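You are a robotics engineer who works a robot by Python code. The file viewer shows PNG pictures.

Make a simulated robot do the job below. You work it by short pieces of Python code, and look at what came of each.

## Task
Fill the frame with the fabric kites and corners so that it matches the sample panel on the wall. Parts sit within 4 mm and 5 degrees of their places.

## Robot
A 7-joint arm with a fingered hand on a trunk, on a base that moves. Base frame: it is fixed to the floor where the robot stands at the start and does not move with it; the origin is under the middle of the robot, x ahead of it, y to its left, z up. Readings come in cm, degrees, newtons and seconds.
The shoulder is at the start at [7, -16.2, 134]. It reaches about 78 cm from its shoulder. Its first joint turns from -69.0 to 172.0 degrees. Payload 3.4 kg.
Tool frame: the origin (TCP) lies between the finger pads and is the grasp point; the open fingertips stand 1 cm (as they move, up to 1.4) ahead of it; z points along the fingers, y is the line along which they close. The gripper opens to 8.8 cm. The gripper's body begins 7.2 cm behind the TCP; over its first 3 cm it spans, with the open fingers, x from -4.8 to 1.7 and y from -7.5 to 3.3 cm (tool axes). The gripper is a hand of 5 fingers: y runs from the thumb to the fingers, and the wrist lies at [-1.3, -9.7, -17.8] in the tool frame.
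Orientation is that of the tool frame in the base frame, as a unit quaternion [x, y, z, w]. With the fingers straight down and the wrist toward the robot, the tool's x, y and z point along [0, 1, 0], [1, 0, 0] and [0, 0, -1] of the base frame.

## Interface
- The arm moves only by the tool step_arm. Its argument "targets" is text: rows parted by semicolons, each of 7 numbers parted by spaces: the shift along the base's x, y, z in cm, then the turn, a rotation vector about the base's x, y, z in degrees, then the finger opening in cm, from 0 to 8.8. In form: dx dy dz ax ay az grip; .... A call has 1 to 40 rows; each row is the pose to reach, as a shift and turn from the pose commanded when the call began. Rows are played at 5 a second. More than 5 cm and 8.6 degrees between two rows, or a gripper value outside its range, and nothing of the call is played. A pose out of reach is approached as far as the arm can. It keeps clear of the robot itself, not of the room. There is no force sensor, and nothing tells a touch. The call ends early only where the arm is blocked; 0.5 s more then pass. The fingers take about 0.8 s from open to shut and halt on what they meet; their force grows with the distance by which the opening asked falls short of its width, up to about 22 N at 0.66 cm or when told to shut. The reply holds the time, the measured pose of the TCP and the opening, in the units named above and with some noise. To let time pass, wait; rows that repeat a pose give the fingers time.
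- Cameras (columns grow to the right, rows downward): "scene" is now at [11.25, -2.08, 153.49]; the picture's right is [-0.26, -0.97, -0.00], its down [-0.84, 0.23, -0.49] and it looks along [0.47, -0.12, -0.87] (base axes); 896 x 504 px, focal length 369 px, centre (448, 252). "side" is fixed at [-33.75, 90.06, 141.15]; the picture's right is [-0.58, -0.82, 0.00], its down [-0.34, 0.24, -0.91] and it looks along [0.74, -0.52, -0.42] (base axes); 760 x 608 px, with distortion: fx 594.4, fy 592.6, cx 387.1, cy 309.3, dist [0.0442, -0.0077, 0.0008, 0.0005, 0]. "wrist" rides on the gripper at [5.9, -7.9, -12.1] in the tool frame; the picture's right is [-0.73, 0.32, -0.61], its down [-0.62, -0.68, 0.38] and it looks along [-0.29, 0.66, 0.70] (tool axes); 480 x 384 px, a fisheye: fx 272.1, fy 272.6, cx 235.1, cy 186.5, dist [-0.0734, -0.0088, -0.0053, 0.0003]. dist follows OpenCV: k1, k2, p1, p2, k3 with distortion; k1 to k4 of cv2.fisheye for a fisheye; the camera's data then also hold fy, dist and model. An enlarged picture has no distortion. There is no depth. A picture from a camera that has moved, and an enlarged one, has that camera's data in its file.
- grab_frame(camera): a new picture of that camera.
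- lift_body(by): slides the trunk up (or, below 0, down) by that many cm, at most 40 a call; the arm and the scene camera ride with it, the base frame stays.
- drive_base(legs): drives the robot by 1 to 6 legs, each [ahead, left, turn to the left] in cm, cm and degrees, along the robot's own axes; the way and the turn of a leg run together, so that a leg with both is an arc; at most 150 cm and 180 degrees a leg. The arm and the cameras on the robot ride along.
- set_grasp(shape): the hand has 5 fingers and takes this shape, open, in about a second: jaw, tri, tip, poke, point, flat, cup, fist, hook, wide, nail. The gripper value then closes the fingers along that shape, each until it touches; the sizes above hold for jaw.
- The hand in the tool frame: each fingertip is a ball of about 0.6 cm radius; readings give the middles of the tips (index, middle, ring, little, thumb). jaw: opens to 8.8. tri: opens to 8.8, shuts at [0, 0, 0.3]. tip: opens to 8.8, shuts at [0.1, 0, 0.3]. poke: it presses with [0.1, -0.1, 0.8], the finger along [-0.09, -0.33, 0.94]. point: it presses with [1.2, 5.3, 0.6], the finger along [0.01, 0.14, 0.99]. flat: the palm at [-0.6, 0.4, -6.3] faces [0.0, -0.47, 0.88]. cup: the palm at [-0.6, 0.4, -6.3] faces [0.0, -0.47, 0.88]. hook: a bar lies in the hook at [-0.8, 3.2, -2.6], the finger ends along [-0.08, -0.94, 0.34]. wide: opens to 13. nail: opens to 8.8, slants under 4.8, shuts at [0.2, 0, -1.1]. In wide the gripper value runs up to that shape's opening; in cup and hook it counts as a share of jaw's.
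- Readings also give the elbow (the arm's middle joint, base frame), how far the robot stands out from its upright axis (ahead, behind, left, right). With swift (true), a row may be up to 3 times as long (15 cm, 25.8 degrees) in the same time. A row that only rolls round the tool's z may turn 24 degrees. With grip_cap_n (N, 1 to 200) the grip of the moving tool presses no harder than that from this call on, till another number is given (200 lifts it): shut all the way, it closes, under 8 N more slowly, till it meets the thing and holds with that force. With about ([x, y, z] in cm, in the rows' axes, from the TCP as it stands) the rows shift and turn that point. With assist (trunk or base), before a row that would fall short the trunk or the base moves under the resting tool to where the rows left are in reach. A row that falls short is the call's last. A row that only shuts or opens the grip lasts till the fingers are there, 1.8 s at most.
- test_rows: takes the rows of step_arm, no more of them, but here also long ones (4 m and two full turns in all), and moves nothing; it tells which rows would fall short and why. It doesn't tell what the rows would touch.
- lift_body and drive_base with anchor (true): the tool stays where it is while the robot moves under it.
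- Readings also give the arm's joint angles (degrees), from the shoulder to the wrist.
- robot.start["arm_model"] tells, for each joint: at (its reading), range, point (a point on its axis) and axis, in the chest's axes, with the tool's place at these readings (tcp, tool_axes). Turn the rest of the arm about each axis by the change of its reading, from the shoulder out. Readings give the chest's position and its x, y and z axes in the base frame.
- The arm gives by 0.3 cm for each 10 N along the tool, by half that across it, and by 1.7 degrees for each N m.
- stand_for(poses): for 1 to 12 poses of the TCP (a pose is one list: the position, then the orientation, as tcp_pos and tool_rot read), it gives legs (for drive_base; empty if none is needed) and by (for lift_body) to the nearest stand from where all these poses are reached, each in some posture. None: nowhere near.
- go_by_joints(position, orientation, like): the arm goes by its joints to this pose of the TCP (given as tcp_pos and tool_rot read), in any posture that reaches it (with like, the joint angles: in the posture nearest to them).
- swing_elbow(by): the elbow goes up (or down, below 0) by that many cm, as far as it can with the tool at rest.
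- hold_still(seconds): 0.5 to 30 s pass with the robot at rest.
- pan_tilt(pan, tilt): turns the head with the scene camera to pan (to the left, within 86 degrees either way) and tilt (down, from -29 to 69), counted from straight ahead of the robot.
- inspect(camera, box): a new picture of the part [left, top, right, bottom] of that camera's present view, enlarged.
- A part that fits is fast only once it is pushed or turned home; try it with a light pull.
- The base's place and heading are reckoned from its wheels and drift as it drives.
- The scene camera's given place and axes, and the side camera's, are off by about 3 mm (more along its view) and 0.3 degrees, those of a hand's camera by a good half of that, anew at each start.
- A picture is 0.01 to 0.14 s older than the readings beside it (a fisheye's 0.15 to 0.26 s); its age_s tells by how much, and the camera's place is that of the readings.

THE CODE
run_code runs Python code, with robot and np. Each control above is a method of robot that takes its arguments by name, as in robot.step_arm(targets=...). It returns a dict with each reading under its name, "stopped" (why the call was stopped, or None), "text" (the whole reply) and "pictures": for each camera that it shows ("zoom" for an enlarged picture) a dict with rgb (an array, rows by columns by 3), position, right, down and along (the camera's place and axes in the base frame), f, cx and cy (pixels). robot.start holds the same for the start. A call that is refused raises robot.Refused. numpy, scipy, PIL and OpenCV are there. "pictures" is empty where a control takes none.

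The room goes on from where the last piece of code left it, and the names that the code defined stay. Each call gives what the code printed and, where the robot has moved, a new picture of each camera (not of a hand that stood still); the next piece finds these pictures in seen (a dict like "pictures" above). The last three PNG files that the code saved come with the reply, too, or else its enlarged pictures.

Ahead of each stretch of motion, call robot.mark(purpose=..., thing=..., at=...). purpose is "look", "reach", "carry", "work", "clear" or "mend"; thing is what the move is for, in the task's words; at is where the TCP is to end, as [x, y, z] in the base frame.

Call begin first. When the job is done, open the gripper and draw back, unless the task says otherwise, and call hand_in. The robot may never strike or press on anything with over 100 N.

Request:
begin()

```text
The code runs in /workdir/runs/start0.
t: 0.0
tcp_pos: [26.81, -44.15, 107.56]
tool_rot: [0.706, 0.708, 0.001, -0.001]
grip_width: 8.74
shape: jaw
fingertips: [[0.54, 4.92, 0.21], [-0.92, 4.96, 0.29], [-2.28, 4.96, -0.02], [-3.61, 4.84, -1.62], [0.01, -5.0, 0.1]]
joint angles: [37.3, 120.2, -83.5, 124.5, -124.6, 7.2, -142.0]
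elbow: [-0.67, -44.13, 144.79]
trunk travel left (down, up): [-82.7, 11.3]
robot x, y, heading: [0.18, -0.05, -0.2]
stands out: [33.2, 26.1, 26.1, 51.9]
chest position: [-0.09, -0.36, 134.01]
chest axes: [[1.0, 0.0, 0.0005], [0.0, 1.0, 0.0025], [-0.0005, -0.0025, 1.0]]
head pan, tilt: [-15.0, 60.9]
at 0 s; pictures: scene, wrist, side
```

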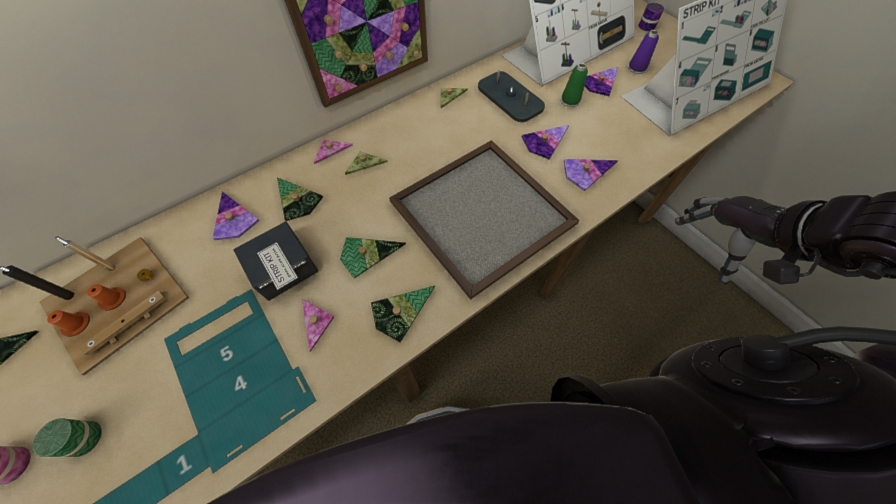

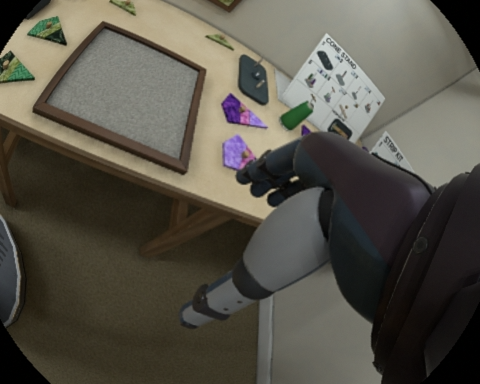

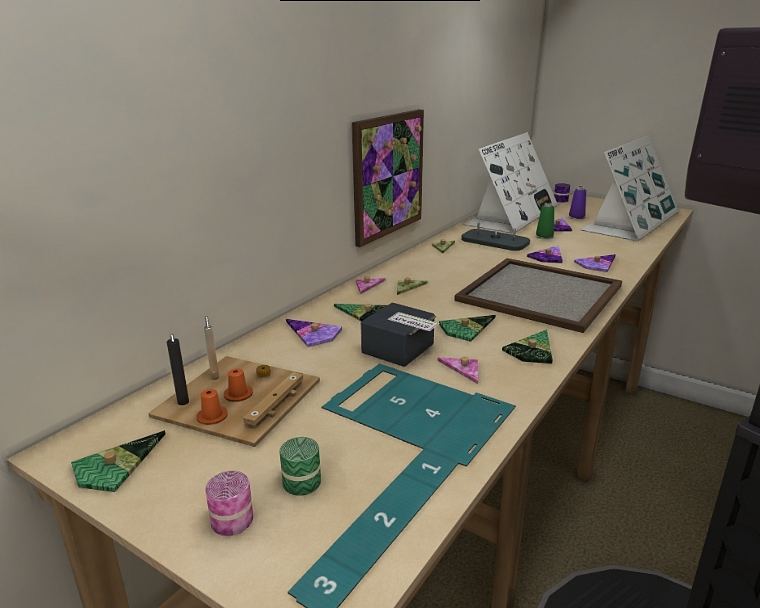

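```python
import json, os
from PIL import Image
print(robot.start.keys())
print(robot.start['text'])
print(robot.start['arm_model'])
for k,p in robot.start['pictures'].items():
    print(k,{a:(b if a!='rgb' else b.shape) for a,b in p.items()})
z1=robot.inspect(camera='side',box=[330,100,450,255])
print(z1['text'])
print({a:(b if a!='rgb' else b.shape) for a,b in z1['pictures']['zoom'].items()})
z2=robot.inspect(camera='scene',box=[270,0,450,115])
z3=robot.inspect(camera='scene',box=[370,110,640,310])
print(os.getcwd())
```

```text
dict_keys(['stopped', 'text', 't', 'tcp_pos', 'tool_rot', 'grip_width', 'shape', 'fingertips', 'joint angles', 'elbow', 'trunk travel left (down, up)', 'robot x, y, heading', 'stands out', 'chest position', 'chest axes', 'head pan, tilt', 'pictures', 'arm_model'])
t: 0.0
tcp_pos: [26.81, -44.15, 107.56]
tool_rot: [0.706, 0.708, 0.001, -0.001]
grip_width: 8.74
shape: jaw
fingertips: [[0.54, 4.92, 0.21], [-0.92, 4.96, 0.29], [-2.28, 4.96, -0.02], [-3.61, 4.84, -1.62], [0.01, -5.0, 0.1]]
joint angles: [37.3, 120.2, -83.5, 124.5, -124.6, 7.2, -142.0]
elbow: [-0.67, -44.13, 144.79]
trunk travel left (down, up): [-82.7, 11.3]
robot x, y, heading: [0.18, -0.05, -0.2]
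stands out: [33.2, 26.1, 26.1, 51.9]
chest position: [-0.09, -0.36, 134.01]
chest axes: [[1.0, 0.0, 0.0005], [0.0, 1.0, 0.0025], [-0.0005, -0.0025, 1.0]]
head pan, tilt: [-15.0, 60.9]
{'at': [37.29, 120.21, -83.53, 124.53, -124.59, 7.19, -141.98], 'range': [[-66.0, 170.0], [-23.0, 147.0], [-147.0, 147.0], [2.0, 144.0], [-164.0, 164.0], [-81.0, 81.0], [-172.0, 172.0]], 'point': [[7.07, -9.18, 0.02], [7.07, -15.83, 0.04], [4.24, -23.83, 3.77], [-0.61, -43.93, 10.72], [5.3, -46.13, 4.55], [17.28, -44.78, -8.48], [20.59, -44.79, -12.88]], 'axis': [[0.0, -1.0, 0.0025], [-0.7959, -0.0015, -0.6054], [-0.3047, -0.8632, 0.4026], [0.7318, 0.0584, 0.679], [0.6749, 0.076, -0.734], [-0.4933, 0.7862, -0.3722], [0.601, -0.0013, -0.7993]], 'slides': [False, False, False, False, False, False, False], 'tcp': [26.95, -43.56, -26.28], 'tool_axes': [[-0.0013, 1.0, -0.0026], [1.0, 0.0013, -0.0011], [-0.0011, -0.0026, -1.0]]}
scene {'position': array([ 11.25,  -2.08, 153.49]), 'right': array([-0.2593, -0.9658, -0.0025]), 'down': array([-0.8439,  0.2278, -0.4858]), 'along': array([ 0.4698, -0.1238, -0.8741]), 'f': 368.6, 'cx': 448.0, 'cy': 252.0, 'age_s': 0.044, 'rgb': (504, 896, 3)}
wrist {'position': array([ 19.12, -38.4 , 119.65]), 'right': array([ 0.3243, -0.7265,  0.6058]), 'down': array([-0.6801, -0.6242, -0.3845]), 'along': array([ 0.6574, -0.2873, -0.6965]), 'f': 272.1, 'cx': 235.1, 'cy': 186.5, 'fy': 272.6, 'dist': array([-0.0734, -0.0088, -0.0053,  0.0003]), 'model': 'fisheye', 'age_s': 0.188, 'rgb': (384, 480, 3)}
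side {'position': array([-33.75,  90.06, 141.15]), 'right': array([-0.5788, -0.8154,  0.    ]), 'down': array([-0.3441,  0.2443, -0.9066]), 'along': array([ 0.7393, -0.5248, -0.422 ]), 'f': 594.4, 'cx': 387.1, 'cy': 309.3, 'fy': 592.6, 'dist': array([ 0.0442, -0.0077,  0.0008,  0.0005,  0.    ]), 'model': 'radial', 'age_s': 0.059, 'rgb': (608, 760, 3)}
3.93 times; it has an f, cx and cy of its own
{'position': array([-33.75,  90.06, 141.15]), 'right': array([-0.5788, -0.8154,  0.    ]), 'down': array([-0.3441,  0.2443, -0.9066]), 'along': array([ 0.7393, -0.5248, -0.422 ]), 'f': 2333.5, 'cx': 368.6, 'cy': 820.3, 'age_s': 0.059, 'rgb': (607, 760, 3)}
/workdir/runs/start0
at 0 s; pictures: 002_zoom.png, 003_zoom.png, 004_zoom.png
```

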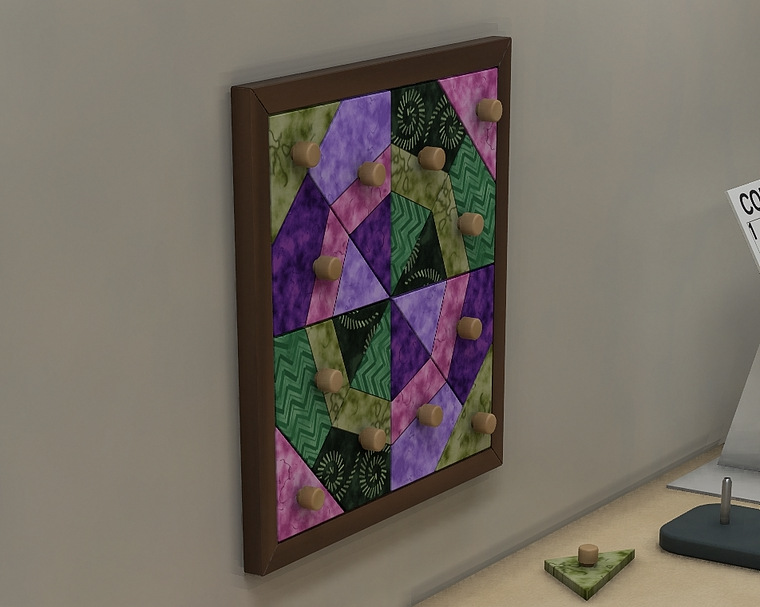

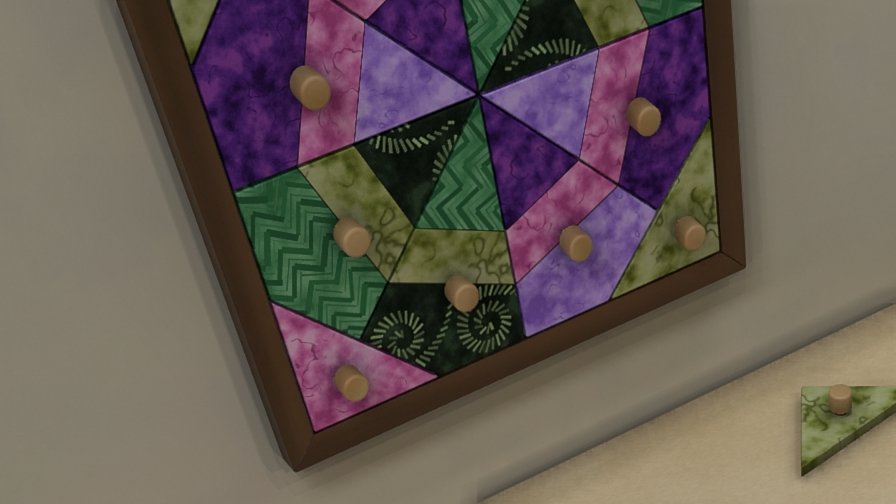

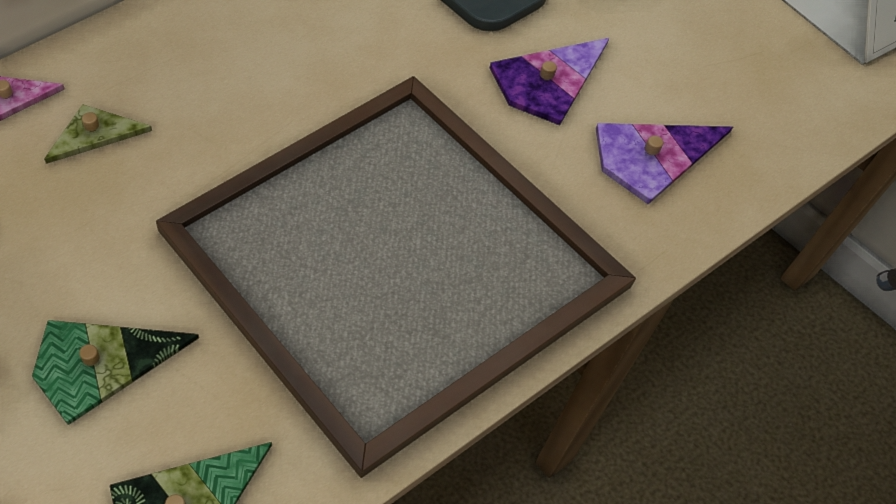

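```python
import cv2
def zoom(cam,box):
    return robot.inspect(camera=cam,box=[int(b) for b in box])['pictures']['zoom']
def save(img,name):
    Image.fromarray(np.ascontiguousarray(img)).save(name)
S0=robot.start['pictures']
za=zoom('scene',[200,130,400,250])
zb=zoom('scene',[280,225,480,355])
zc=zoom('scene',[430,50,660,200])
```

```text
at 0 s; pictures: 005_zoom.png, 006_zoom.png, 007_zoom.png
```

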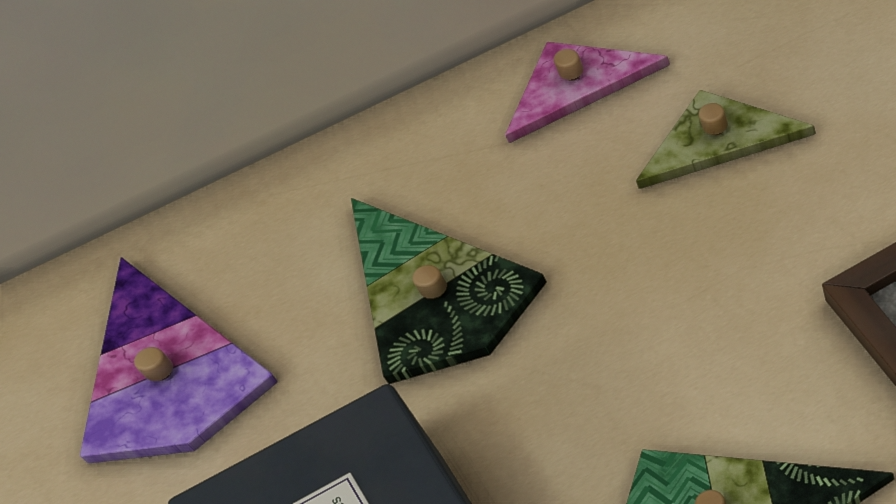

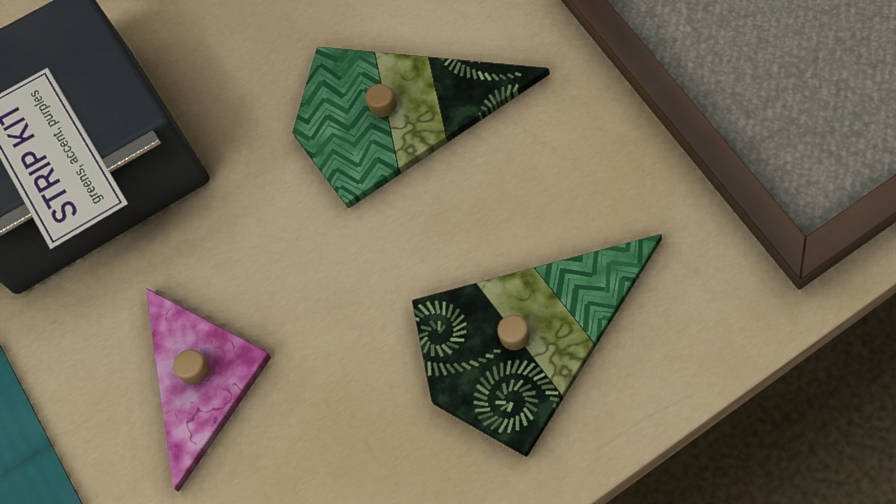

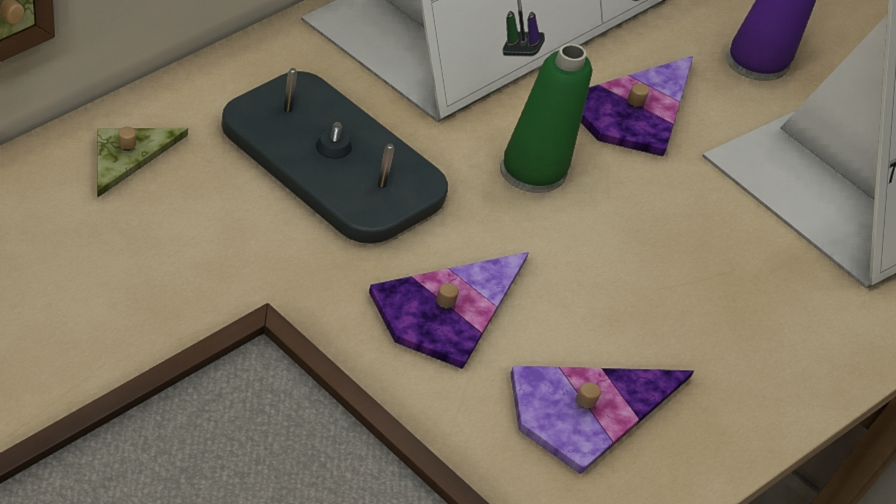

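```python
zd=zoom('side',[440,170,640,340])
ze=zoom('side',[275,260,455,380])
zf=zoom('side',[55,400,185,505])
```

```text
at 0 s; pictures: 008_zoom.png, 009_zoom.png, 010_zoom.png
```

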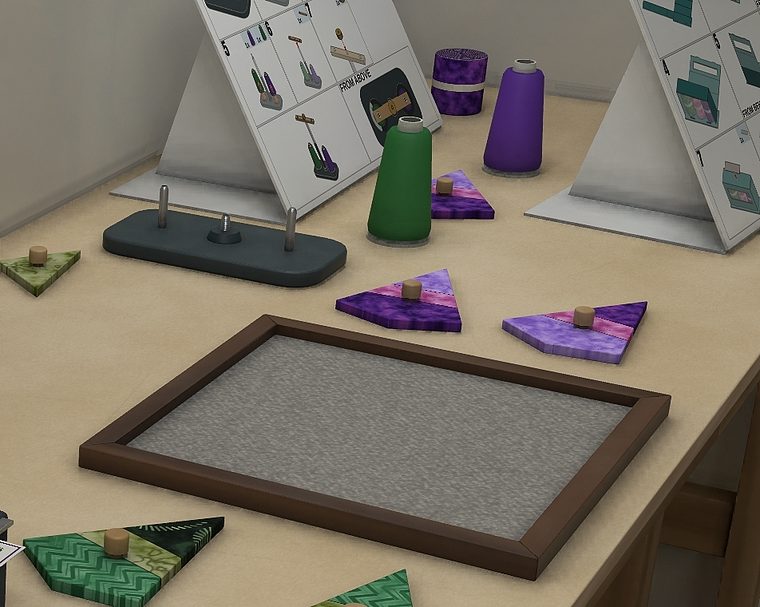

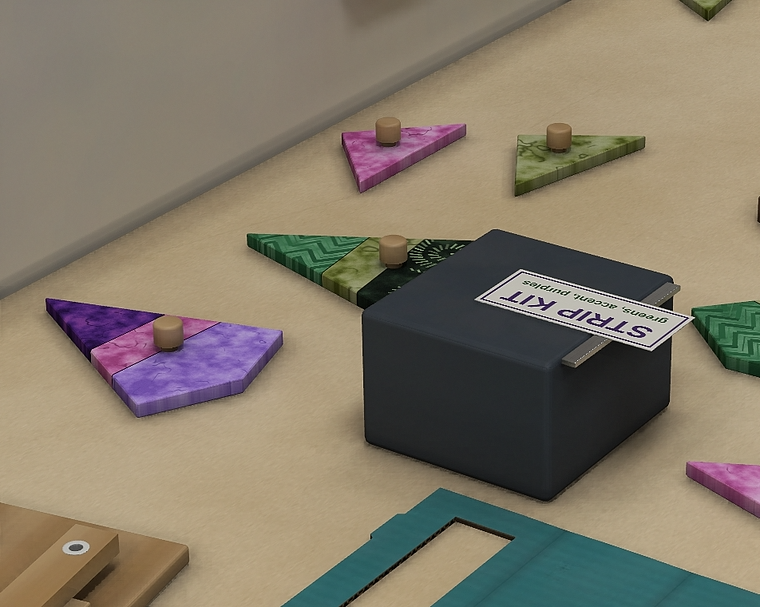

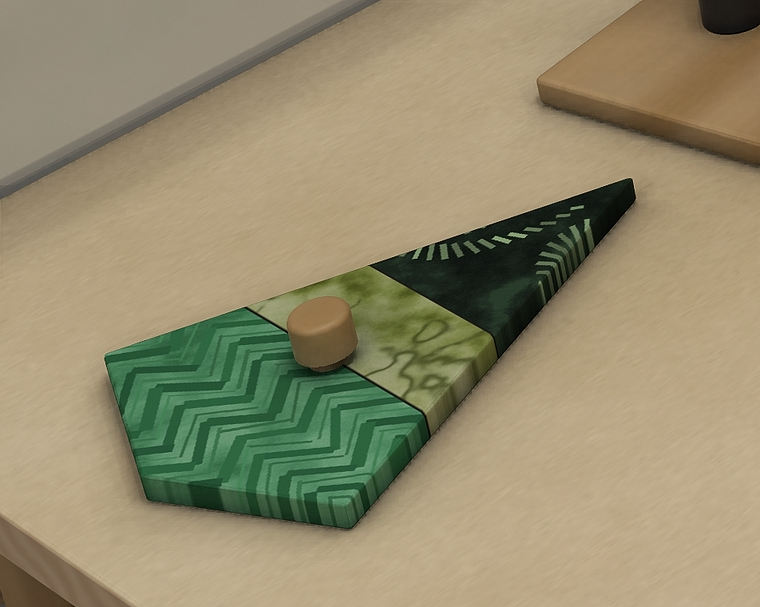

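```python
from scipy.spatial.transform import Rotation as Rot
from scipy.optimize import least_squares
np.set_printoptions(precision=3,suppress=True,linewidth=160)
def camR(c):
    M=np.array([c['right'],c['down'],c['along']],float).T
    U,_,Vt=np.linalg.svd(M); return U@Vt
def ray(c,uv):
    uv=np.atleast_2d(np.array(uv,float))
    fy=c.get('fy',c['f'])
    K=np.array([[c['f'],0,c['cx']],[0,fy,c['cy']],[0,0,1]])
    if c.get('model')=='fisheye':
        n=cv2.fisheye.undistortPoints(uv.reshape(-1,1,2),K,np.array(c['dist'],float)).reshape(-1,2)
    elif c.get('model')=='radial':
        n=cv2.undistortPoints(uv.reshape(-1,1,2),K,np.array(c['dist'],float)).reshape(-1,2)
    else:
        n=np.c_[(uv[:,0]-c['cx'])/c['f'],(uv[:,1]-c['cy'])/fy]
    d=np.c_[n,np.ones(len(n))]@camR(c).T
    return d/np.linalg.norm(d,axis=1,keepdims=True)
def proj(c,P):
    P=np.atleast_2d(np.array(P,float))
    q=(P-np.array(c['position']))@camR(c)
    fy=c.get('fy',c['f'])
    if c.get('model')=='fisheye':
        r=np.hypot(q[:,0],q[:,1]); th=np.arctan2(r,q[:,2]); k=c['dist']
        td=th*(1+k[0]*th**2+k[1]*th**4+k[2]*th**6+k[3]*th**8)
        x=q[:,0]/np.maximum(r,1e-9)*td; y=q[:,1]/np.maximum(r,1e-9)*td
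    else:
        x=q[:,0]/q[:,2]; y=q[:,1]/q[:,2]
        if c.get('model')=='radial':
            k1,k2,p1,p2,k3=c['dist']; r2=x*x+y*y; s=1+k1*r2+k2*r2**2+k3*r2**3
            x,y=x*s+2*p1*x*y+p2*(r2+2*x*x), y*s+p1*(r2+2*y*y)+2*p2*x*y
    return np.c_[c['f']*x+c['cx'],fy*y+c['cy']]
def onz(c,uv,z):
    d=ray(c,uv); o=np.array(c['position'])
    return o+d*((z-o[2])/d[:,2])[:,None]
def tri(*obs):
    A=np.zeros((3,3));b=np.zeros(3);L=[]
    for c,uv in obs:
        d=ray(c,uv)[0];o=np.array(c['position']);M=np.eye(3)-np.outer(d,d);A+=M;b+=M@o;L.append((M,o))
    p=np.linalg.solve(A,b)
    return p,np.array([np.linalg.norm(M@(p-o)) for M,o in L])
zfr=z3['pictures']['zoom']
pairs={'PB1':((za,(153,361)),(ze,(167,321))),'GB1':((za,(430,278)),(ze,(394,241))),'CP1':((za,(567,61)),(ze,(388,121))),'CO1':((za,(712,114)),(ze,(559,127))),
'CO2':((zc,(127,133)),(zd,(38,250))),'PA1':((zc,(448,291)),(zd,(411,283))),'PB2':((zc,(589,391)),(zd,(584,310))),'PA2':((zc,(639,91)),(zd,(444,180))),'GA1':((zb,(380,96)),(zd,(116,534))),
'f1':((zfr,(413,77)),(zd,(264,314))),'f2':((zfr,(635,279)),(zd,(671,396))),'f3':((zfr,(362,470)),(zd,(538,558))),'f4':((zfr,(157,222)),(zd,(79,447))),
'GA1tip':((zb,(549,68)),(zd,(224,517))),'PB1tip':((za,(121,257)),(ze,(46,298))),'PB2tip':((zc,(694,371)),(zd,(647,301))),
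'f3bot':((zfr,(362,477)),(zd,(536,581))),'cone':((zc,(572,52)),(zd,(410,120))),'cardcorner':((zc,(704,156)),(zd,(524,214))),'card2':((zc,(303,19)),(zd,(109,193)))}
for k,v in pairs.items(): print(k,*tri(*v))
```

```text
PB1 [72.119 34.632 82.361] [0.021 0.021]
GB1 [73.793 19.263 82.391] [0.099 0.099]
CP1 [88.605  9.813 82.623] [0.095 0.095]
CO1 [81.71   1.691 82.646] [0.172 0.172]
CO2 [100.86  -26.581  82.722] [0.342 0.342]
PA1 [ 75.957 -46.101  82.768] [0.366 0.366]
PB2 [ 63.547 -52.399  82.707] [0.425 0.425]
PA2 [ 93.95  -71.467  83.028] [0.442 0.442]
GA1 [54.72   5.897 82.431] [0.194 0.194]
f1 [ 79.074 -32.16   82.029] [0.318 0.318]
f2 [ 49.441 -44.047  81.842] [0.406 0.406]
f3 [ 37.993 -14.222  81.749] [0.324 0.324]
f4 [67.779 -2.507 81.672] [0.191 0.191]
GA1tip [54.885 -3.856 80.899] [0.255 0.255]
PB1tip [81.416 37.237 80.896] [0.138 0.138]
PB2tip [ 64.398 -62.195  81.194] [0.454 0.454]
f3bot [ 37.979 -14.324  80.116] [0.349 0.349]
cone [ 89.473 -60.009  91.661] [0.453 0.453]
cardcorner [ 87.245 -75.341  80.618] [0.451 0.451]
card2 [114.983 -47.747  80.677] [0.314 0.314]
at 0 s; pictures: none, as the robot has not moved
```

```python
def rect(c,O,ex,ey,xr,yr,res):
    xs=np.arange(xr[0],xr[1],res); ys=np.arange(yr[1],yr[0],-res)
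    X,Y=np.meshgrid(xs,ys)
    P=np.array(O)+X.reshape(-1,1)*np.array(ex)+Y.reshape(-1,1)*np.array(ey)
    uv=proj(c,P).astype(np.float32)
    q=(P-np.array(c['position']))@camR(c); uv[q[:,2]<=0]=-10
    mx=uv[:,0].reshape(X.shape); my=uv[:,1].reshape(X.shape)
    im=cv2.remap(c['rgb'],mx,my,cv2.INTER_LINEAR)
    h,w=c['rgb'].shape[:2]
    return im,(mx>=0)&(mx<=w-1)&(my>=0)&(my<=h-1)
# table edge and wall foot
print(onz(S0['scene'],[(250,476),(500,292),(793,82)],80.0))
print(onz(S0['side'],[(6,461),(692,209),(410,600)],80.0))
zs_side=z1['pictures']['zoom']; zs_sc=z2['pictures']['zoom']
for a,b in [((315,432),(279,542)),((720,251),(491,447)),((479,95),(391,297)),((234,190),(274,337)),((703,10),(494,265))]:
    print(tri((zs_sc,a),(zs_side,b)))
th=np.radians(21.6); eu=np.array([np.sin(th),-np.cos(th),0]); ev=np.array([np.cos(th),np.sin(th),0])
im,m=rect(S0['scene'],[0,0,80.8],eu,ev,(-80,150),(0,100),0.2)
im2,m2=rect(S0['side'],[0,0,80.8],eu,ev,(-80,150),(0,100),0.2)
out=np.vstack([im,im2]).copy()
for k in (0,500):
  for u in range(-80,150,20):
    cv2.line(out,(int((u+80)/0.2),k),(int((u+80)/0.2),k+10),(255,255,0),1); cv2.putText(out,str(u),(int((u+80)/0.2)+2,k+22),0,0.4,(255,255,0))
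  for v in range(0,100,20):
    cv2.line(out,(0,k+int((100-v)/0.2)),(10,k+int((100-v)/0.2)),(255,255,0),1); cv2.putText(out,str(v),(12,k+int((100-v)/0.2)),0,0.4,(255,255,0))
save(out,'plan.png')
cS=tri((zs_sc,(479,95)),(zs_side,(391,297)))[0]
a,_=rect(zs_side,cS,eu,[0,0,1],(-18,18),(-18,18),0.06); b,_=rect(zs_sc,cS,eu,[0,0,1],(-18,18),(-18,18),0.06)
save(np.hstack([a,b]),'sample.png')
```

```text
[[  17.304   31.484   80.   ]
 [  38.328  -20.735   80.   ]
 [  80.674 -129.695   80.   ]]
[[  62.037   94.773   80.   ]
 [  80.229 -131.456   80.   ]
 [   5.302   59.033   80.   ]]
(array([95.092,  6.327, 90.991]), array([0.236, 0.236]))
(array([105.088, -19.933,  91.11 ]), array([0.311, 0.311]))
(array([100.025,  -6.709, 105.262]), array([0.2, 0.2]))
(array([ 95.172,   6.363, 105.151]), array([0.217, 0.217]))
(array([105.005, -19.835, 105.155]), array([0.244, 0.244]))
at 0 s; pictures: plan.png, sample.png
```

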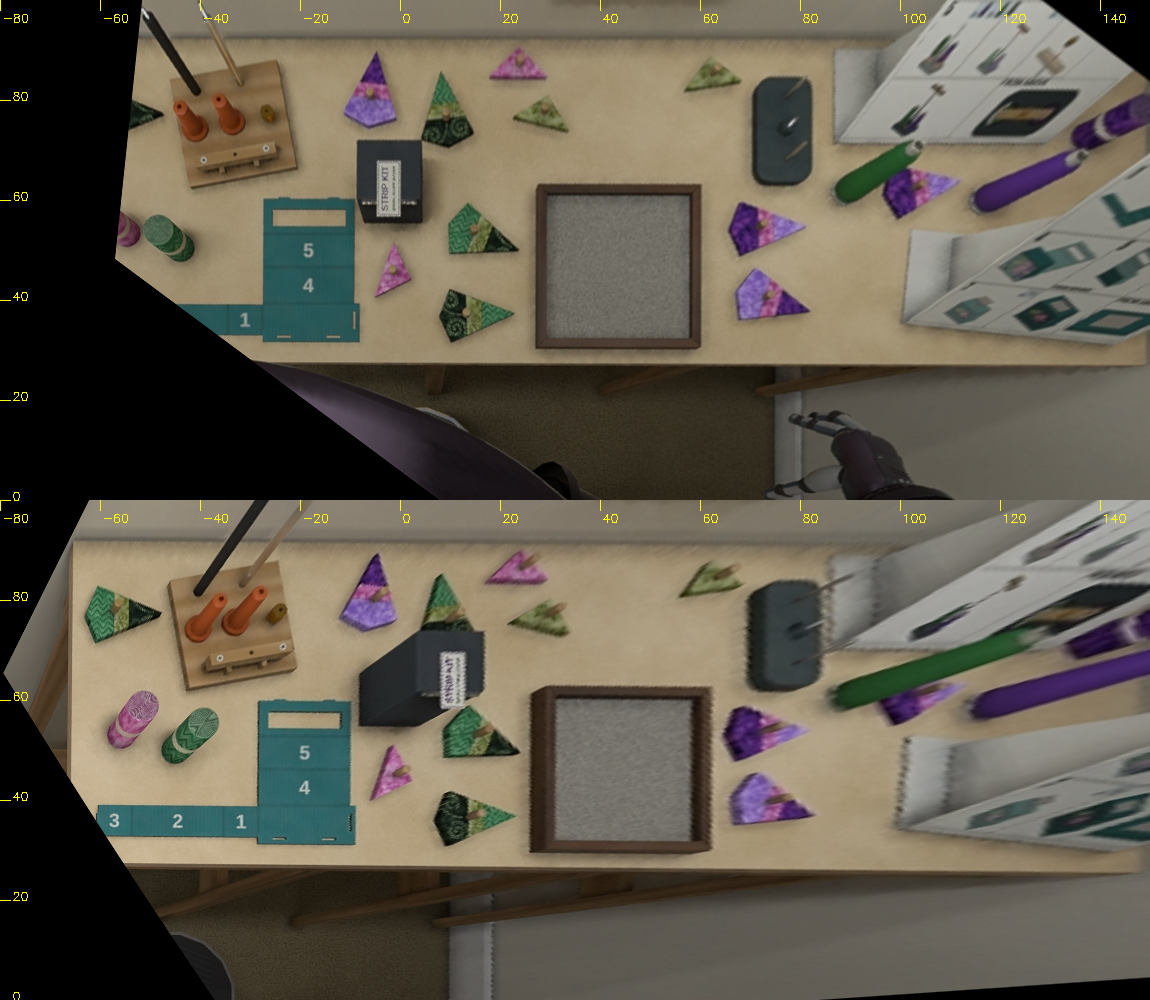

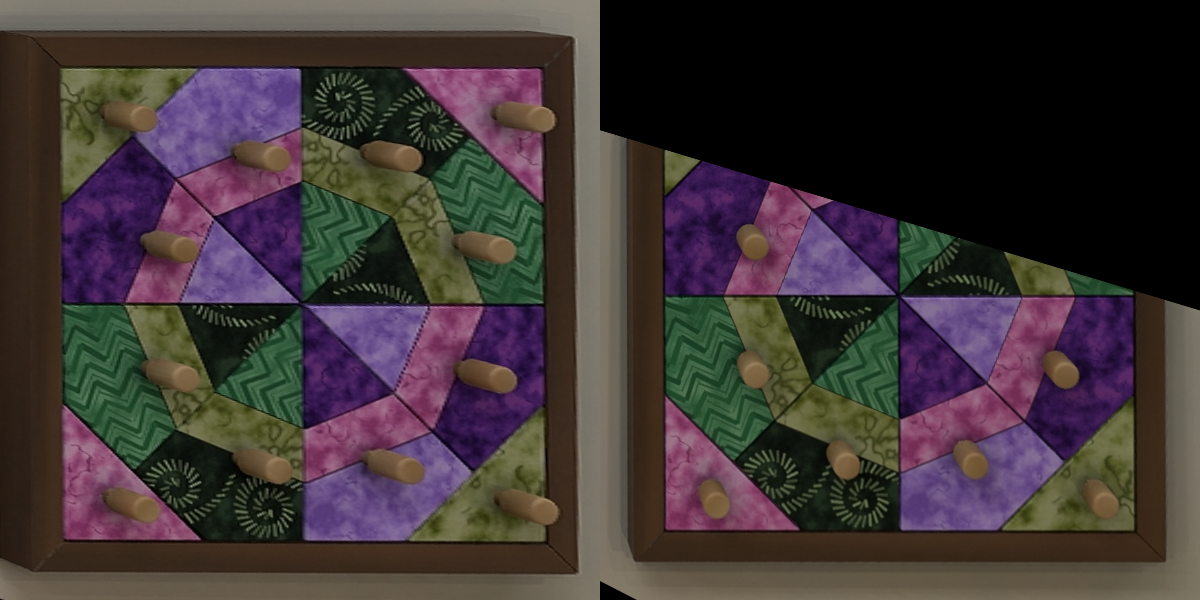

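```python
def zoom_at(cam,c0,P,mag=6):
    uv=proj(c0,P)[0]; h,w=c0['rgb'].shape[:2]
    bw,bh=w/mag,h/mag
    l=min(max(uv[0]-bw/2,0),w-bw); t=min(max(uv[1]-bh/2,0),h-bh)
    return robot.inspect(camera=cam,box=[round(l),round(t),round(l+bw),round(t+bh)])['pictures']['zoom']
def T2B(u,v,z): return u*eu+v*ev+np.array([0,0,z])
q1=zoom_at('scene',S0['scene'],T2B(15,36.7,80.8))
q2=zoom_at('side',S0['side'],T2B(15,36.7,80.8))
q3=zoom_at('scene',S0['scene'],T2B(30,33,80.8))
print({a:(b if a!='rgb' else b.shape) for a,b in q1.items()})
```

```text
{'position': array([ 11.25,  -2.08, 153.49]), 'right': array([-0.259, -0.966, -0.003]), 'down': array([-0.844,  0.228, -0.486]), 'along': array([ 0.47 , -0.124, -0.874]), 'f': 2202.0, 'cx': 698.9, 'cy': -82.5, 'age_s': 0.044, 'rgb': (504, 896, 3)}
at 0 s; pictures: 011_zoom.png, 012_zoom.png, 013_zoom.png
```

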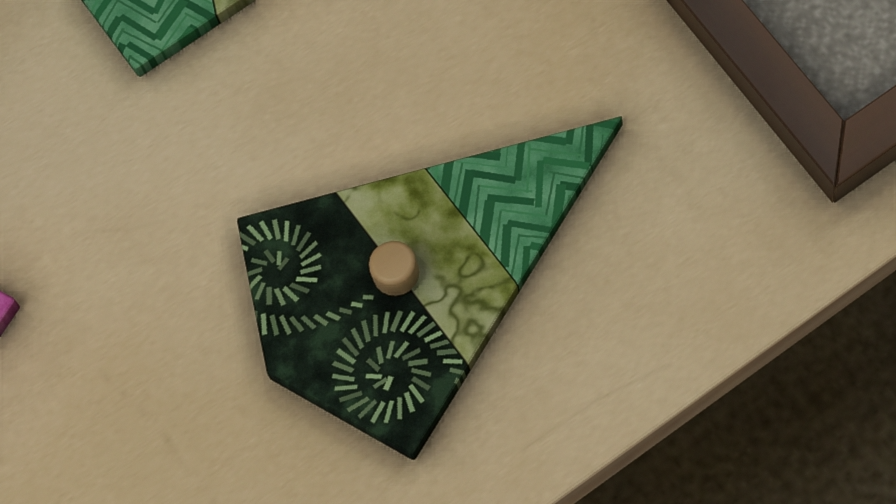

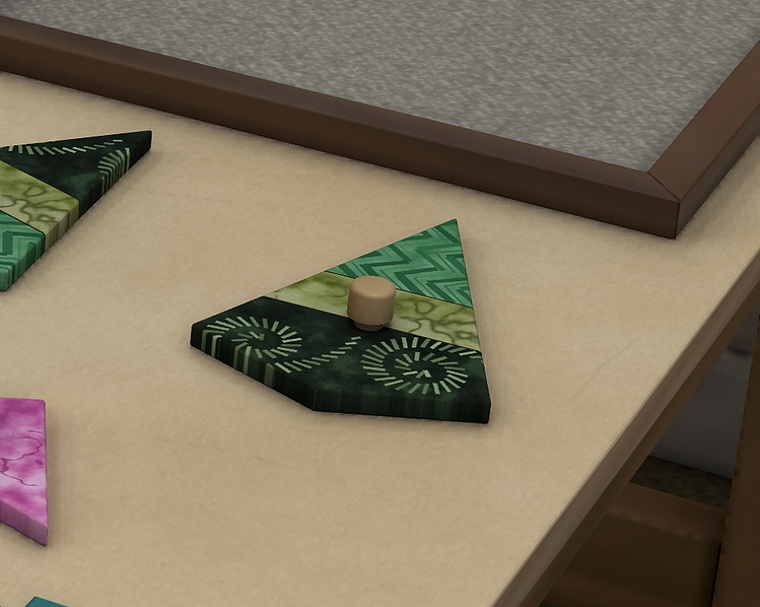

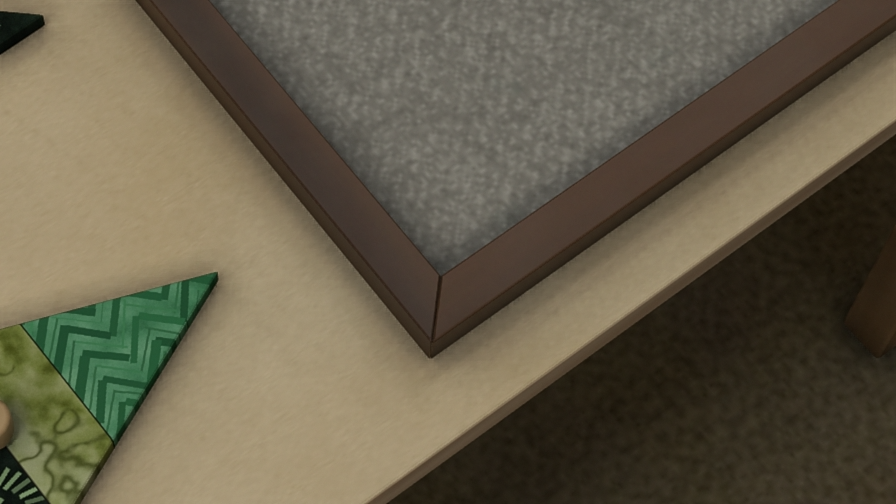

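```python
from scipy.ndimage import map_coordinates, gaussian_filter1d
T225=np.tan(np.radians(22.5)); C225=np.cos(np.radians(22.5)); S225=np.sin(np.radians(22.5))
def kite_poly(a):
    # apex along +x, origin at centroid, CCW
    P=np.array([[0,0],[-a*C225,a*S225],[-a/C225,0],[-a*C225,-a*S225]])
    cx=(0-a*C225-a/C225)/3
    return P-[cx,0]
def corner_poly(l):
    # right angle along +x, origin at centroid, CCW
    h=l/np.sqrt(2); P=np.array([[0,0],[-h,h],[-h,-h]]); return P-P.mean(0)
def R2(a): 
    a=np.radians(a); return np.array([[np.cos(a),-np.sin(a)],[np.sin(a),np.cos(a)]])
def place(poly,x,y,a): return poly@R2(a).T+[x,y]
def sil_edges(c,P,z0,z1):
    out=[];o=np.array(c['position'])
    for i in range(len(P)):
        A,B=P[i],P[(i+1)%len(P)]; n=np.array([B[1]-A[1],A[0]-B[0]])
        out.append((i,0 if n@(o[:2]-A)>0 else 1))
    return out
def find_edge(c,A,B,w=6,step=5,t0=0.08,t1=0.92,minmag=6,sig=0.8):
    a,b=proj(c,[A,B]); L=np.linalg.norm(b-a)
    if not np.isfinite(L) or L<4 or L>20000: return np.zeros((0,2))
    d=(b-a)/L; n=np.array([-d[1],d[0]])
    ts=np.arange(t0*L,t1*L,step); h,wd=c['rgb'].shape[:2]
    base=a+ts[:,None]*d
    ok=(base[:,0]>w+3)&(base[:,0]<wd-w-4)&(base[:,1]>w+3)&(base[:,1]<h-w-4); base=base[ok]
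    if len(base)==0: return np.zeros((0,2))
    s=np.arange(-w-2,w+2.01,0.25); al=np.arange(-2,2.1,1)
    pts=base[:,None,None,:]+s[None,:,None,None]*n+al[None,None,:,None]*d
    img=c['rgb'].astype(np.float32)
    prof=np.stack([map_coordinates(img[...,k],[pts[...,1],pts[...,0]],order=1,mode='nearest').mean(2) for k in range(3)],-1)
    g=np.linalg.norm(gaussian_filter1d(prof,sig*4,axis=1,order=1),axis=2)*4
    g[:,:8]=0; g[:,-8:]=0
    k=g.argmax(1); res=[]
    for i,j in enumerate(k):
        if g[i,j]<minmag or j<=8 or j>=len(s)-9: continue
        dn=(g[i,j-1]-g[i,j+1])/(2*(g[i,j-1]-2*g[i,j]+g[i,j+1])-1e-9)
        res.append(base[i]+(s[j]+dn*0.25)*n)
    return np.array(res).reshape(-1,2)
def line_res(c,A,B,pts):
    a,b=proj(c,[A,B]); d=(b-a)/np.linalg.norm(b-a); return (pts-a)@np.array([-d[1],d[0]])
def adj(c,dp,dr):
    c2=dict(c); Rm=Rot.from_rotvec(np.radians(dr)).as_matrix()@camR(c)
    c2['position']=np.array(c['position'])+dp; c2['right'],c2['down'],c2['along']=Rm.T; return c2
TH=21.6-90   # base angle of table u axis
init={'GA2':(-57.3,77,-1),'PB1':(-5.8,80.0,82),'GB1':(9.2,76.2,96),'CP1':(23.5,86.2,90),'CO1':(28.3,76.7,78),'CO2':(62.2,84.2,100),'PA1':(71.4,54.2,2),'PB2':(72.4,40.2,-15),'PA2':(102,61.8,8),'GA1':(14.6,53.2,-21),'GB2':(13,37,2),'CP2':(-1.2,46,-20)}
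Z={}
for k,(u,v,a) in init.items():
    off=2*np.array([np.cos(np.radians(a)),np.sin(np.radians(a))])*(k[0]!='C')
    for cam in ('scene','side'):
        if k=='GA2' and cam=='scene': continue
        Z[k,cam]=zoom_at(cam,S0[cam],T2B(u+off[0],v+off[1],80.8),6 if not(k=='GA2') else 5)
def polyof(k,a=13.9,l=8.0): return corner_poly(l) if k[0]=='C' else kite_poly(a)
def draw(c,P,z0,z1,img=None,col=(255,255,0)):
    img=c['rgb'].copy() if img is None else img
    for z,cl in ((z0,(0,255,255)),(z1,col)):
        if z is None: continue
        uv=proj(c,np.c_[P,np.full(len(P),z)]); cv2.polylines(img,[np.round(uv*16).astype(np.int32)],True,cl,1,cv2.LINE_AA,4)
    return img
def fit_piece(c,poly,p0,z0,z1,ws=(22,12,6,3)):
    p=np.array(p0,float)
    for w in ws:
        P=place(poly,*p); obs=[]
        for i,top in sil_edges(c,P,z0,z1):
            z=z1 if top else z0
            obs.append((i,z,find_edge(c,[*P[i],z],[*P[(i+1)%len(P)],z],w=w)))
        def f(q):
            P=place(poly,*q); return np.concatenate([line_res(c,[*P[i],z],[*P[(i+1)%len(P)],z],pts) for i,z,pts in obs])
        r=least_squares(f,p,loss='cauchy',f_scale=max(0.7,w/6)); p=r.x
    return p,np.median(np.abs(r.fun)),len(r.fun)
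F0={}; tiles={'scene':[],'side':[]}
for (k,cam),c in Z.items():
    u,v,a=init[k]; b=T2B(u,v,0)
    p,e,n=fit_piece(c,polyof(k),[b[0],b[1],a+TH],80.0,80.8); F0[k,cam]=p
    print(k,cam,p,round(e,2),n)
    tiles[cam].append(cv2.resize(draw(c,place(polyof(k),*p),80,80.8),None,fx=0.5,fy=0.5,interpolation=cv2.INTER_AREA)[:300])
def mosaic(ts,n):
    ts=list(ts); h=max(t.shape[0] for t in ts); w=max(t.shape[1] for t in ts)
    ts=[np.pad(t,((0,h-t.shape[0]),(0,w-t.shape[1]),(0,0))) for t in ts]
    while len(ts)%n: ts.append(np.zeros_like(ts[0]))
    return np.vstack([np.hstack(ts[i:i+n]) for i in range(0,len(ts),n)])
save(mosaic(tiles['scene'],3),'a.png'); save(mosaic(tiles['side'],4),'b.png')
```

```text
GA2 side [ 51.043  81.584 -68.517] 0.67 192
PB1 scene [72.753 35.    15.098] 0.28 147
PB1 side [72.386 34.783 14.879] 0.55 130
GB1 scene [74.576 19.76  27.639] 0.35 141
GB1 side [74.251 19.49  27.61 ] 0.11 87
CP1 scene [89.721 10.877 20.853] 0.19 71
CP1 side [88.771  9.327 20.421] 0.19 64
CO1 scene [82.261  1.851  7.834] 0.48 100
CO1 side [81.681  1.44   7.639] 0.4 69
CO2 scene [101.863 -26.771  30.439] 0.4 78
CO2 side [101.091 -27.254  30.032] 0.34 49
PA1 scene [ 77.058 -46.746 -66.918] 0.26 125
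PA1 side [ 76.235 -47.286 -66.802] 0.4 85
PB2 scene [ 64.473 -52.978 -84.773] 0.18 128
PB2 side [ 63.723 -53.521 -84.96 ] 0.3 89
PA2 scene [ 95.748 -72.743 -59.181] 0.57 91
PA2 side [ 94.7   -73.399 -59.711] 0.18 43
GA1 scene [ 55.039   5.656 -88.621] 0.55 170
GA1 side [ 54.534   5.395 -89.   ] 0.73 130
GB2 scene [ 39.438   1.078 -66.314] 0.58 178
GB2 side [ 39.002   0.828 -66.533] 0.27 113
CP2 scene [ 42.164  18.158 -87.201] 0.18 127
CP2 side [ 41.34   17.934 -87.391] 0.29 100
at 0 s; pictures: a.png, b.png
```

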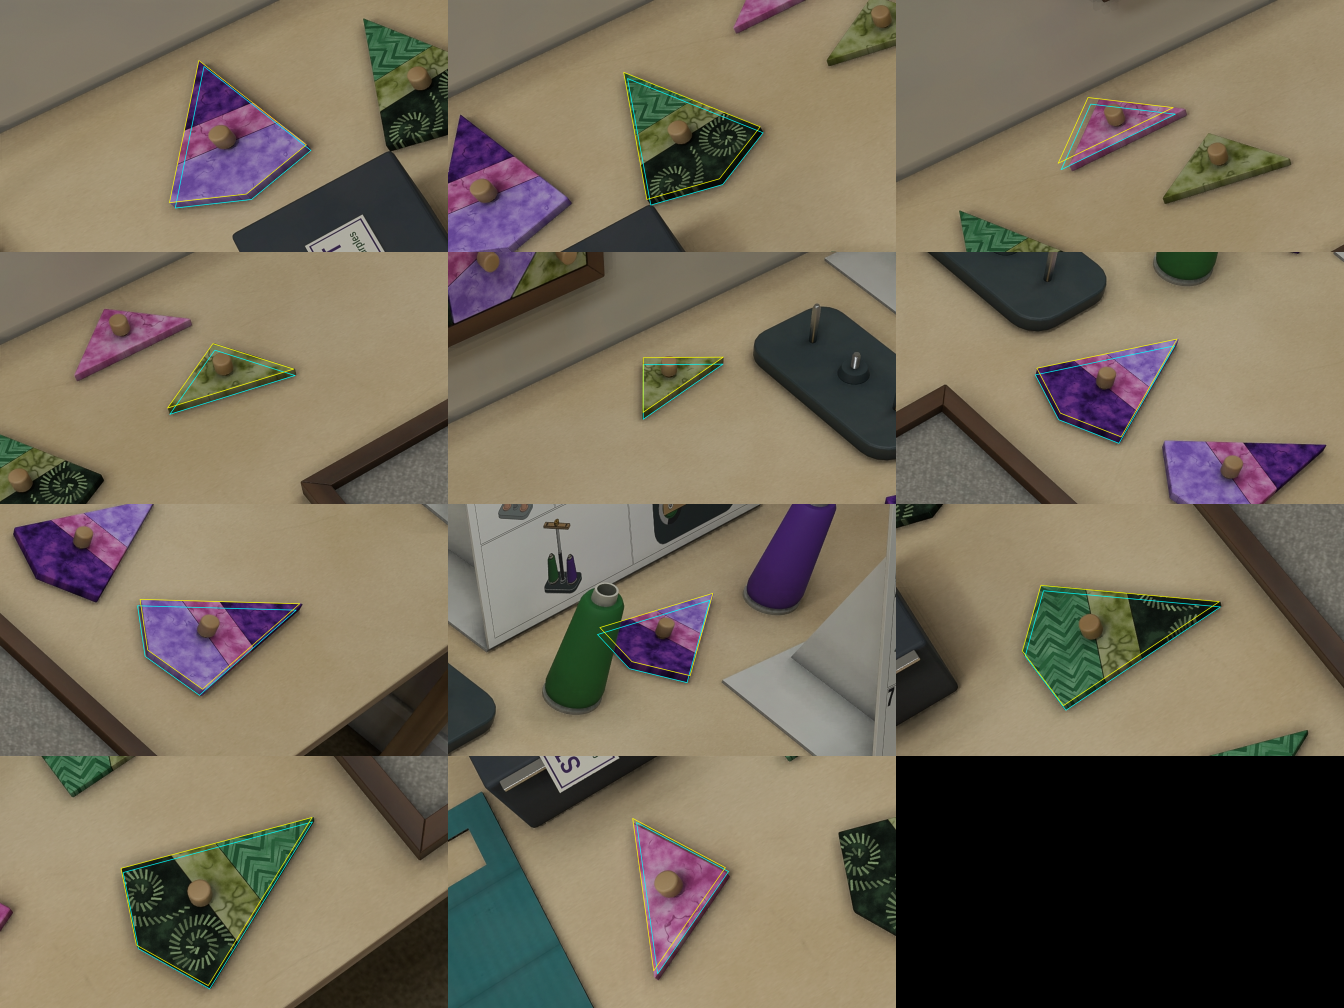

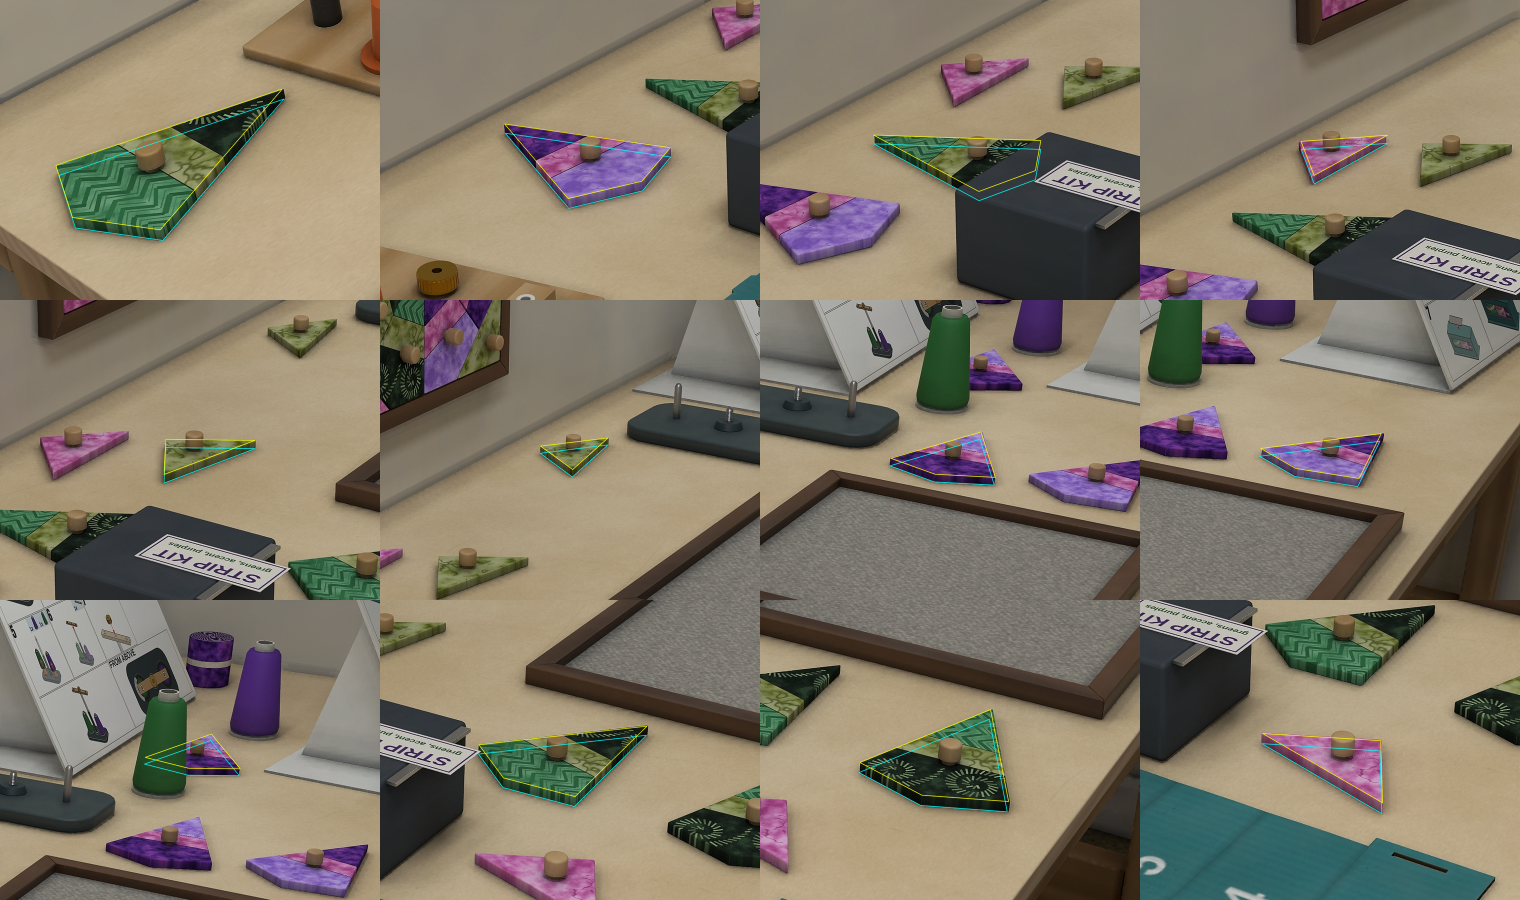

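```python
F0['CP1','scene']=fit_piece(Z['CP1','scene'],polyof('CP1'),[89.25,9.7,20.6],80,80.8,ws=(8,4,3))[0]; print(F0['CP1','scene'])
def sq(h): return np.array([[h,-h],[h,h],[-h,h],[-h,-h]])
fc=T2B(43.6,46.6,0)
ZF={'scene':[zoom_at('scene',S0['scene'],T2B(43.6+du,46.6+dv,81)) for du,dv in [(-13,-13),(0,-14),(13,-13),(14,0),(13,13),(0,14),(-13,13),(-14,0)]],
    'side':[zoom_at('side',S0['side'],T2B(43.6+du,46.6+dv,81)) for du,dv in [(-11,-9),(11,-9),(11,9),(-11,9)]]}
def frame_edges(c,fp,Hi,Ho,zt,hf,hfl):
    # returns list of (name,A,B)
    out=[]; o=np.array(c['position'])
    Po=place(sq(Ho),*fp); Pi=place(sq(Hi),*fp)
    for i in range(4):
        j=(i+1)%4; n=np.array([Po[j,1]-Po[i,1],Po[i,0]-Po[j,0]])
        z=zt if n@(o[:2]-Po[i])>0 else zt+hf
        out.append([np.r_[Po[i],z],np.r_[Po[j],z]])
        z=zt+hf if n@(o[:2]-Pi[i])>0 else zt+hfl
        out.append([np.r_[Pi[i],z],np.r_[Pi[j],z]])
    return out
FF={}
for cam in ('scene','side'):
    p=np.array([fc[0],fc[1],TH,14.2,16.0,1.6,0.4])
    if cam=='side': p[:2]-=0.5
    for w in (14,8,4,3):
        obs=[(c,i,find_edge(c,A,B,w=w,minmag=4)) for c in ZF[cam] for i,(A,B) in enumerate(frame_edges(c,p[:3],p[3],p[4],80,p[5],p[6]))]
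        def f(q):
            return np.concatenate([line_res(c,*frame_edges(c,q[:3],q[3],q[4],80,q[5],q[6])[i],pts) for c,i,pts in obs]+[[(q[5]-1.6)*30,(q[6]-0.4)*30]])
        r=least_squares(f,p,loss='cauchy',f_scale=max(.7,w/6)); p=r.x
    print(cam,p,np.median(abs(r.fun)),len(r.fun)); FF[cam]=(p,obs)
names=list(init)
OB=[]
for (k,cam),c in Z.items():
    P=place(polyof(k),*F0[k,cam])
    for i,top in sil_edges(c,P,80,80.8):
        z=80.8 if top else 80
        OB.append((k,cam,c,i,top,find_edge(c,[*P[i],z],[*P[(i+1)%len(P)],z],w=3)))
def unpack(x):
    d=dict(cs=x[0:6],cd=x[6:12],zt=x[12],a=x[13],l=x[14],t=x[15],fp=x[16:19],Hi=x[19],Ho=x[20],hf=x[21],hfl=x[22])
    d['P']={k:x[23+3*i:26+3*i] for i,k in enumerate(names)}; return d
def fba(x):
    d=unpack(x); R=[d['cs'][:3]/0.3*3,d['cs'][3:]/0.3*3,d['cd'][:3]/0.3*3,d['cd'][3:]/0.3*3]
    cc={'scene':d['cs'],'side':d['cd']}; cache={}
    def A(c,cam):
        if id(c) not in cache: cache[id(c)]=adj(c,cc[cam][:3],cc[cam][3:])
        return cache[id(c)]
    for k,cam,c,i,top,pts in OB:
        if not len(pts): continue
        P=place(polyof(k,d['a'],d['l']),*d['P'][k]); z=d['zt']+d['t']*top
        R.append(line_res(A(c,cam),[*P[i],z],[*P[(i+1)%len(P)],z],pts))
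    for cam in FF:
        for c,i,pts in FF[cam][1]:
            if len(pts): R.append(0.6*line_res(A(c,cam),*frame_edges(c,d['fp'],d['Hi'],d['Ho'],d['zt'],d['hf'],d['hfl'])[i],pts))
    return np.concatenate(R)
x0=np.r_[np.zeros(12),80,13.9,8.0,0.8,FF['scene'][0],np.concatenate([F0[k,'side'] for k in names])]
r=least_squares(fba,x0,max_nfev=8); r=least_squares(fba,r.x,loss='soft_l1',f_scale=0.5,max_nfev=15)
BA=unpack(r.x); print(np.median(abs(r.fun)))
for k,v in BA.items(): print(k,v)
```

```text
[89.251  9.914 20.896]
scene [ 55.911 -21.808 -68.628  13.968  13.635   8.415   4.853] 0.36403761695951614 2316
side [ 58.537 -23.621 -68.881  14.344  16.124   1.644   0.797] 0.42097306928506395 1852
0.09081928250124817
cs [-0.006 -0.006 -0.03   0.183 -0.114 -0.05 ]
cd [ 0.006  0.006  0.03   0.138 -0.134  0.295]
zt 79.9534294915471
a 14.001947052955382
l 8.061788124685922
t 0.8272723887759338
fp [ 59.32  -23.069 -68.707]
Hi 14.361885272944285
Ho 16.158770358641036
hf 1.6346647372350969
hfl 0.7616541220173525
P {'GA2': array([ 51.578,  82.129, -68.462]), 'PB1': array([73.147, 35.295, 15.076]), 'GB1': array([74.922, 19.989, 27.583]), 'CP1': array([89.62 , 10.082, 20.664]), 'CO1': array([82.577,  1.966,  7.707]), 'CO2': array([102.112, -26.654,  30.253]), 'PA1': array([ 77.134, -46.614, -66.94 ]), 'PB2': array([ 64.539, -52.777, -84.97 ]), 'PA2': array([ 95.777, -72.548, -59.401]), 'GA1': array([ 55.261,   5.856, -88.871]), 'GB2': array([ 39.596,   1.243, -66.483]), 'CP2': array([ 42.345,  18.389, -87.227])}
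at 0 s; pictures: 046_zoom.png, 047_zoom.png, 048_zoom.png
```

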